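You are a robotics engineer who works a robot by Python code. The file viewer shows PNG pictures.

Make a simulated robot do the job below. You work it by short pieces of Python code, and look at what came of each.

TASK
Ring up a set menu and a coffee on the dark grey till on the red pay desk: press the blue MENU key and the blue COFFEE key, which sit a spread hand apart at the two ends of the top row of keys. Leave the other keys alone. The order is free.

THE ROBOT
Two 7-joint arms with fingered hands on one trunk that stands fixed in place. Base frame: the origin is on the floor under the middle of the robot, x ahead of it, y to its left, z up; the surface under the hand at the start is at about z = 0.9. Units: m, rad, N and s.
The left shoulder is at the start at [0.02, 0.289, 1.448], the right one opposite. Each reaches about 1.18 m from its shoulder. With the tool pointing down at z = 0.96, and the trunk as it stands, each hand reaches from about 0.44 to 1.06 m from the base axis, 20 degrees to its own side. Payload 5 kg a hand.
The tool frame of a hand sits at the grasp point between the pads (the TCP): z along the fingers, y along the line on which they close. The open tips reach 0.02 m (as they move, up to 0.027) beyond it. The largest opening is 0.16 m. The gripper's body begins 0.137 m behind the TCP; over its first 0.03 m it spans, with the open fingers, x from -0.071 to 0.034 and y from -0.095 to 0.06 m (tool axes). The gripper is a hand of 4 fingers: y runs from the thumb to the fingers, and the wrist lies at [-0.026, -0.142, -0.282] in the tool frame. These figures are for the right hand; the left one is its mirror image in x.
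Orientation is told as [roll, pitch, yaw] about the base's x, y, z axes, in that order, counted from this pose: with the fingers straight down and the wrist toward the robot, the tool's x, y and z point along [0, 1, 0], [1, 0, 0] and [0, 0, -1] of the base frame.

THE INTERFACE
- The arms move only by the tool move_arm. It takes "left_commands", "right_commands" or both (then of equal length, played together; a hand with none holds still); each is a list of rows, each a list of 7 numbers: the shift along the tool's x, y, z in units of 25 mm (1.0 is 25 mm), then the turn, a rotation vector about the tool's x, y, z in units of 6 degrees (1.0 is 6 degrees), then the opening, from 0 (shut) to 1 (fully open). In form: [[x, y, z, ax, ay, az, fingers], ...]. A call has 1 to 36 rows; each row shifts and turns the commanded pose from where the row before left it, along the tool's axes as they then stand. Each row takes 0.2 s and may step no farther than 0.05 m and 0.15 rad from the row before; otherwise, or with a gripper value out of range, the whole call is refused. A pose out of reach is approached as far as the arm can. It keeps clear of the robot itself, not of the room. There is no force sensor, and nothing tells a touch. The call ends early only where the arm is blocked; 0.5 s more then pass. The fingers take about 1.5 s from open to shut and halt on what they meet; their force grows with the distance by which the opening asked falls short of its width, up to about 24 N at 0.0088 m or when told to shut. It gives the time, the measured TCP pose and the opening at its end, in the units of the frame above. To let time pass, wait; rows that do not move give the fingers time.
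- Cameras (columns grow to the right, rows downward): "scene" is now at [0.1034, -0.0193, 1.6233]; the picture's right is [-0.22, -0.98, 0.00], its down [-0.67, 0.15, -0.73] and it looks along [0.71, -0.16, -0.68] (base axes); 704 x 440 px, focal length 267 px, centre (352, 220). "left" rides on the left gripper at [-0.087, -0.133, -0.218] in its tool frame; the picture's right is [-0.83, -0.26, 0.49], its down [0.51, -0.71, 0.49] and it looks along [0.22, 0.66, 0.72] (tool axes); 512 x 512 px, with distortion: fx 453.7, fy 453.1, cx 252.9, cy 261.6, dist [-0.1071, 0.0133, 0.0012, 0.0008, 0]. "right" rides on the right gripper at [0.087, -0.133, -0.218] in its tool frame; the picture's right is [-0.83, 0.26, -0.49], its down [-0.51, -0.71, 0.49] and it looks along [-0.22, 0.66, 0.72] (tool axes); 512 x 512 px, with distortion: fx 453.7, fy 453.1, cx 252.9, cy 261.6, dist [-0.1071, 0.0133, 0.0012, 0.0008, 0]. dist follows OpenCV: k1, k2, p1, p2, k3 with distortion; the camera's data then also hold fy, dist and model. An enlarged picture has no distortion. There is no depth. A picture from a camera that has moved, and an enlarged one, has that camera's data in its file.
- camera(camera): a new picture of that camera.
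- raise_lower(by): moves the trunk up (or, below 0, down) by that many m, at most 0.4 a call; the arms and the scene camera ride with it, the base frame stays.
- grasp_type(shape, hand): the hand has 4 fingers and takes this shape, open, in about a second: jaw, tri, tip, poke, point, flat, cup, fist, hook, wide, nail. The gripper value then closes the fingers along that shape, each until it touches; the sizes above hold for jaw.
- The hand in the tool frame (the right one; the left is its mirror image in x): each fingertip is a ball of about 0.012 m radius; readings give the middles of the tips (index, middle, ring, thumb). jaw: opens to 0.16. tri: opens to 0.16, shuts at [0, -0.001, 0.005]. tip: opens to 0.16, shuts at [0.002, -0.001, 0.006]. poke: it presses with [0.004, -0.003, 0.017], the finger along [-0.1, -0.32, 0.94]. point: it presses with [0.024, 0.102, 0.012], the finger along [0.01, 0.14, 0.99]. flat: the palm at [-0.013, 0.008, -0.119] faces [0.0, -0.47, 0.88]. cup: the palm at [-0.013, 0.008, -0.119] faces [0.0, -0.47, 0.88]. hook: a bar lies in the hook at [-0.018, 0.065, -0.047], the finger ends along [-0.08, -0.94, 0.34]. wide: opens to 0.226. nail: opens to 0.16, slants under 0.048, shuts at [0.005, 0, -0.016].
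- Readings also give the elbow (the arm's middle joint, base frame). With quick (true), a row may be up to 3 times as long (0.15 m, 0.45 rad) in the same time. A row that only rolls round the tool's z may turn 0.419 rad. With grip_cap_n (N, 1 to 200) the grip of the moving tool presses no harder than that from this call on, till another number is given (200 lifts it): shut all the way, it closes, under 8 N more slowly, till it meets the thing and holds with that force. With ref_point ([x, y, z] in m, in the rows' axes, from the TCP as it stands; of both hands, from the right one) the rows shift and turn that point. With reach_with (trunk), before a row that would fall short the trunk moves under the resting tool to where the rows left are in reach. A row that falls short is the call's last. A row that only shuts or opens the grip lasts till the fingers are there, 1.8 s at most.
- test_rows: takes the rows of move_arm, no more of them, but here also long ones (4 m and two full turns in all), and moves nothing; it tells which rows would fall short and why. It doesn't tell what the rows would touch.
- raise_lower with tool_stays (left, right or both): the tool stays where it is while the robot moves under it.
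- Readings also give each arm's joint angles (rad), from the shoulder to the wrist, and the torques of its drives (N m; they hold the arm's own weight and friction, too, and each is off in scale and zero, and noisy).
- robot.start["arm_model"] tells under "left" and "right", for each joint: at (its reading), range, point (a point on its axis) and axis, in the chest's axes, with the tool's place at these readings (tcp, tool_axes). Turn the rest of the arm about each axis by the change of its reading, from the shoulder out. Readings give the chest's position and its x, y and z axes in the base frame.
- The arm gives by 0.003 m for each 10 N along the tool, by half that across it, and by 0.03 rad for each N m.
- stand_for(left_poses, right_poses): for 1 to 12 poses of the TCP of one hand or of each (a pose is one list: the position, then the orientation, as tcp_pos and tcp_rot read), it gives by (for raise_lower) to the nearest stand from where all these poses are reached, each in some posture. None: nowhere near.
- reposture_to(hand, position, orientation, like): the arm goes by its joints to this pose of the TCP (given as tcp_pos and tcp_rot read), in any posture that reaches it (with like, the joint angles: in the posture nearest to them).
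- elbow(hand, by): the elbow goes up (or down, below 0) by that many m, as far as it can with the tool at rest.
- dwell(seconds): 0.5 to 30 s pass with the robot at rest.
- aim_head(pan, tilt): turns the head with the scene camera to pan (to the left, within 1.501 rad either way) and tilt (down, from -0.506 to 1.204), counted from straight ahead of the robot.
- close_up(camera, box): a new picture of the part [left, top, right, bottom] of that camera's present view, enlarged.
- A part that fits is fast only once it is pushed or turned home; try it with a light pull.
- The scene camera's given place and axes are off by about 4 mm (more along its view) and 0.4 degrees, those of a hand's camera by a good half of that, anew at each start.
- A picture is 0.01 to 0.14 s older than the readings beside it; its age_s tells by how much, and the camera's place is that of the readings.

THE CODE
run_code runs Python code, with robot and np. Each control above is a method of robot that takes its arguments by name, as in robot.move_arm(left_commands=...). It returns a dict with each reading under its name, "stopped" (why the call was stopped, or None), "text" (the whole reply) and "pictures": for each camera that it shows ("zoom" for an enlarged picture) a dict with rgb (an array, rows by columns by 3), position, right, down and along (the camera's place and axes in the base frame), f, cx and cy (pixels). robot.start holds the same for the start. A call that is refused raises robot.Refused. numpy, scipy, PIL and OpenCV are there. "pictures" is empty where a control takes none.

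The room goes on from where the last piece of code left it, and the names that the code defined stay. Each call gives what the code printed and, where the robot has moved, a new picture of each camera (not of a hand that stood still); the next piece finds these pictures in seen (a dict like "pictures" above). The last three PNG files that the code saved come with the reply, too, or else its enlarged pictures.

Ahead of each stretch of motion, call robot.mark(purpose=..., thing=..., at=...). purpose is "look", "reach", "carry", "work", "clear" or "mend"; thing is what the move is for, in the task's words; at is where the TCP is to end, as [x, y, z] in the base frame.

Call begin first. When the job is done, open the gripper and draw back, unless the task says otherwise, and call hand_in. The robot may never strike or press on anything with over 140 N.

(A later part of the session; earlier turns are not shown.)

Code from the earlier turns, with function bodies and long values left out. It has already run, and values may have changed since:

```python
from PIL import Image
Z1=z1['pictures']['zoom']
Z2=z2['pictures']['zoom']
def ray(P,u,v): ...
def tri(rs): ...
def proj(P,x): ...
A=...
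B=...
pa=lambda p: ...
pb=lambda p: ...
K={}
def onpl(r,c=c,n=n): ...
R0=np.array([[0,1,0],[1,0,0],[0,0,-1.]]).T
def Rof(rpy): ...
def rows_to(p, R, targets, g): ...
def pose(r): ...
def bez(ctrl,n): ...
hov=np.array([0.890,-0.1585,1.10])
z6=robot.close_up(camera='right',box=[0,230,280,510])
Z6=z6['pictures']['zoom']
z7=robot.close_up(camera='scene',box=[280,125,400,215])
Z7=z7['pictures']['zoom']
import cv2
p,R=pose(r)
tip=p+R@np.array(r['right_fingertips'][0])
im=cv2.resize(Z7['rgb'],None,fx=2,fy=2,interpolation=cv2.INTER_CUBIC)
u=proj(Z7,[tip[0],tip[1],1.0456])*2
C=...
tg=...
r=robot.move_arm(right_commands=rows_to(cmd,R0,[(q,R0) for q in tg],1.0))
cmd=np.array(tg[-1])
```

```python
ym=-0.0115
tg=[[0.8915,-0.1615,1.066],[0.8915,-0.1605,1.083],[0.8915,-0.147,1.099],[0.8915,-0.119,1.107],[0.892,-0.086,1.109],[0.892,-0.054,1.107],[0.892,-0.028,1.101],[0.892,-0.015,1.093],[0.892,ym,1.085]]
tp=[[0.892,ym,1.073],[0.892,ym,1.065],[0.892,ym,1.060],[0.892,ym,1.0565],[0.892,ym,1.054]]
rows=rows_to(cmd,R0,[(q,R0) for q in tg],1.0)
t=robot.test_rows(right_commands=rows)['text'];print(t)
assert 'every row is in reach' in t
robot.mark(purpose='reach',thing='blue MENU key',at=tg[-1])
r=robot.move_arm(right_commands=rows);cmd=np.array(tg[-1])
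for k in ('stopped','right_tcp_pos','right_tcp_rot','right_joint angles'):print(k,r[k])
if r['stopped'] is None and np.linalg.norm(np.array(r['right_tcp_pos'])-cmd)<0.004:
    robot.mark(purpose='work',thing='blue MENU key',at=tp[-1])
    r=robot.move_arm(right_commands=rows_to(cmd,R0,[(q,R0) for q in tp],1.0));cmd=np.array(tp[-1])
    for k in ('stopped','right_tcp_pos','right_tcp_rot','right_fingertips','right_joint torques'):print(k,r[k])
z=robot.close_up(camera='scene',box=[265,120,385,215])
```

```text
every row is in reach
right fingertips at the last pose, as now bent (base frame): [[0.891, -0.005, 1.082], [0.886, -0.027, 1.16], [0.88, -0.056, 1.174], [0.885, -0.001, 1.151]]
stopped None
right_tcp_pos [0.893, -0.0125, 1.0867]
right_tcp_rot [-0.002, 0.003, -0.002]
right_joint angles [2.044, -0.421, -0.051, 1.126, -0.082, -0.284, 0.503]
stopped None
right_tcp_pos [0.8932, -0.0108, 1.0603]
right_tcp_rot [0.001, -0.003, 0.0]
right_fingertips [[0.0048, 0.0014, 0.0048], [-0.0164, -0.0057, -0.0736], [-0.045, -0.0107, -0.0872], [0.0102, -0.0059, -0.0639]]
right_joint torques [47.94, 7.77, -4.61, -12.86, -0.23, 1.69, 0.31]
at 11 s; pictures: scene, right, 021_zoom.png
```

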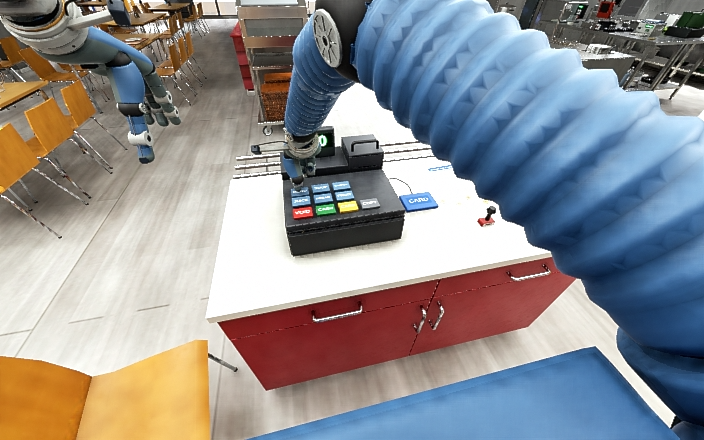

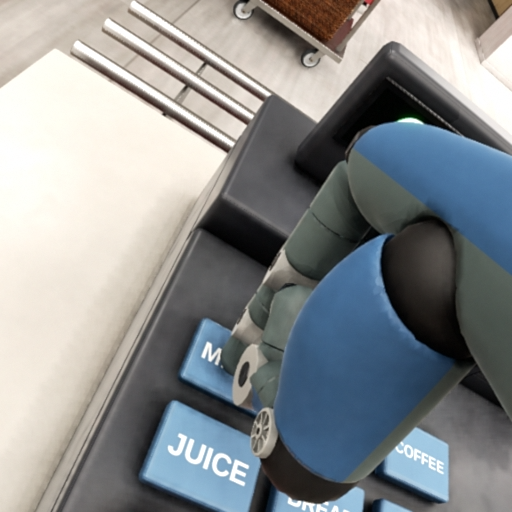

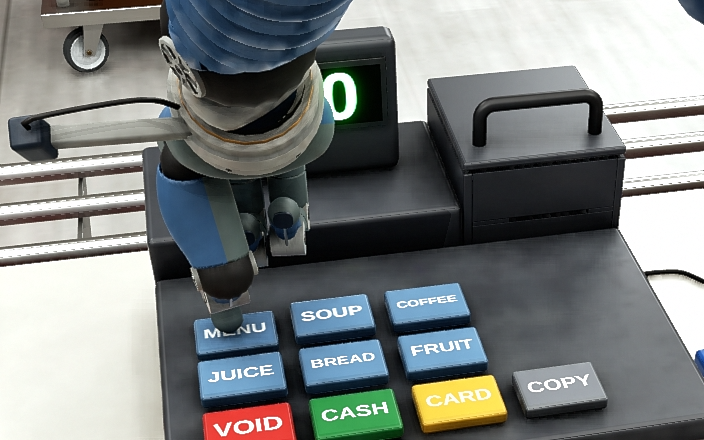

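```python
end=np.array([0.76,-0.25,1.27])
a=np.array([0.892,ym,1.085])
tg=[[0.892,ym,1.066],a]+list(bez([a,[0.885,-0.03,1.20],end],11))
rows=rows_to(cmd,R0,[(q,R0) for q in tg],1.0)
print((np.linalg.norm(np.array(rows)[:,:3],axis=1)*0.025).round(3))
robot.mark(purpose='clear',thing='blue MENU key',at=end.tolist())
r=robot.move_arm(right_commands=rows);cmd=end
for k in ('stopped','right_tcp_pos','right_tcp_rot'):print(k,r[k])
z=robot.close_up(camera='scene',box=[265,120,405,225])
```

```text
[0.012 0.019 0.016 0.025 0.032 0.037 0.04  0.041 0.04  0.037 0.032 0.025
 0.016]
stopped None
right_tcp_pos [0.7591, -0.2506, 1.2717]
right_tcp_rot [0.0, 0.002, 0.001]
at 15 s; pictures: scene, right, 024_zoom.png
```

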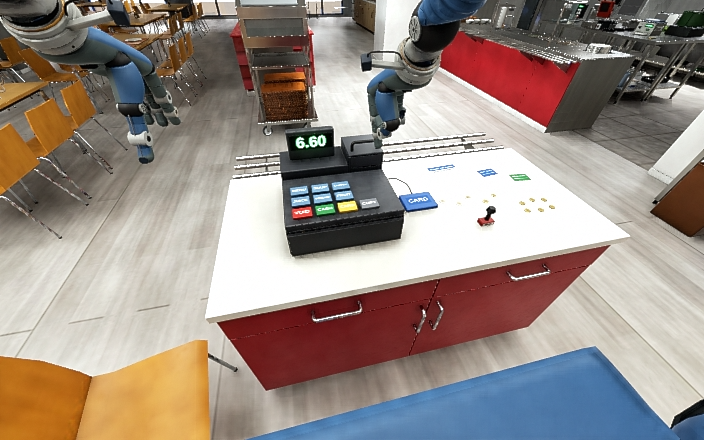

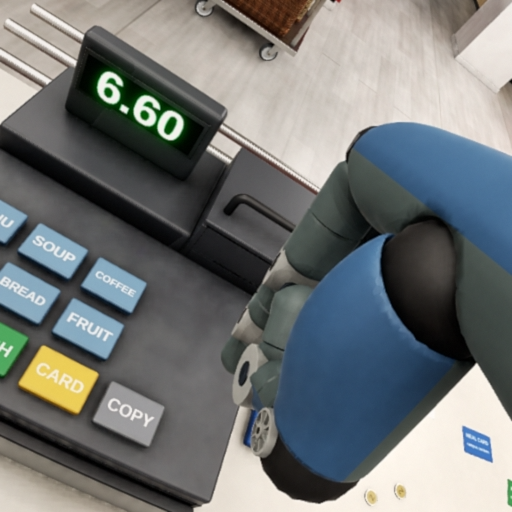

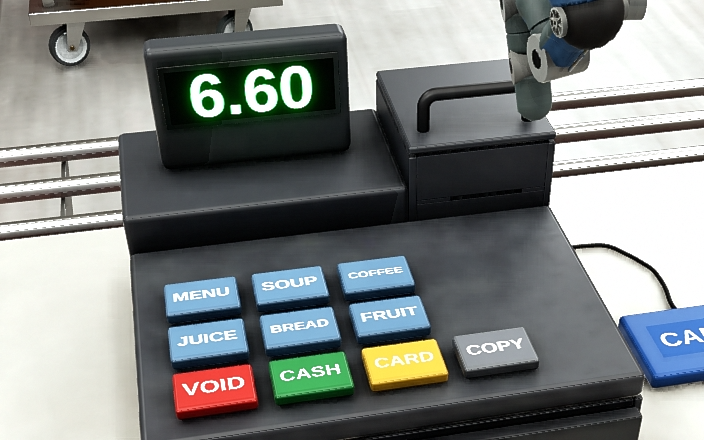

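```python
robot.mark(purpose='clear',thing='till',at=end.tolist())
r=robot.grasp_type(shape='jaw',hand='right')
for k in ('stopped','right_tcp_pos','right_gripper_width'):print(k,r[k])
```

```text
stopped None
right_tcp_pos [0.7593, -0.2492, 1.2716]
right_gripper_width 0.1494
at 16 s; pictures: scene, right
```

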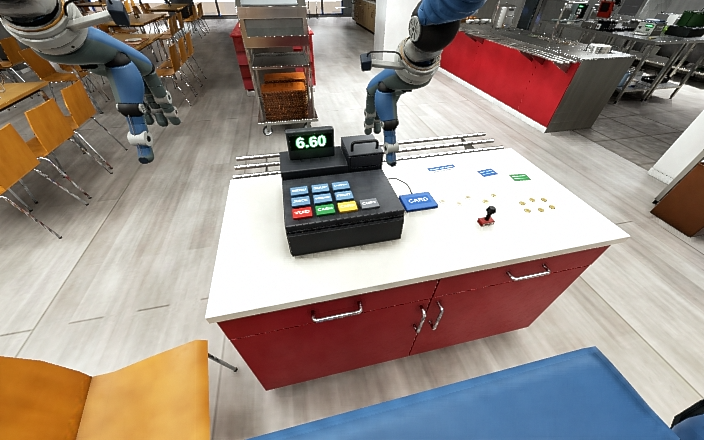

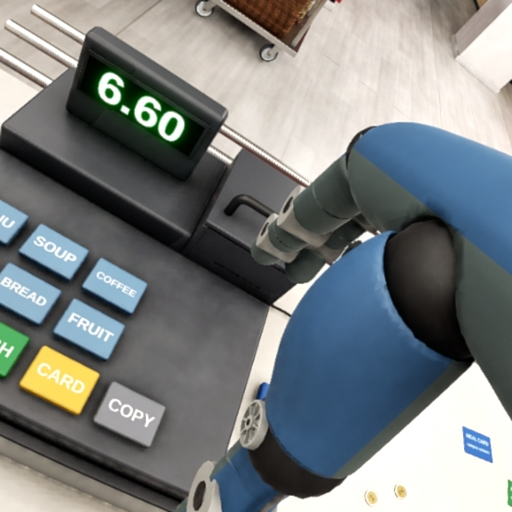

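Request:
hand_in()

```text
Handed in.
```

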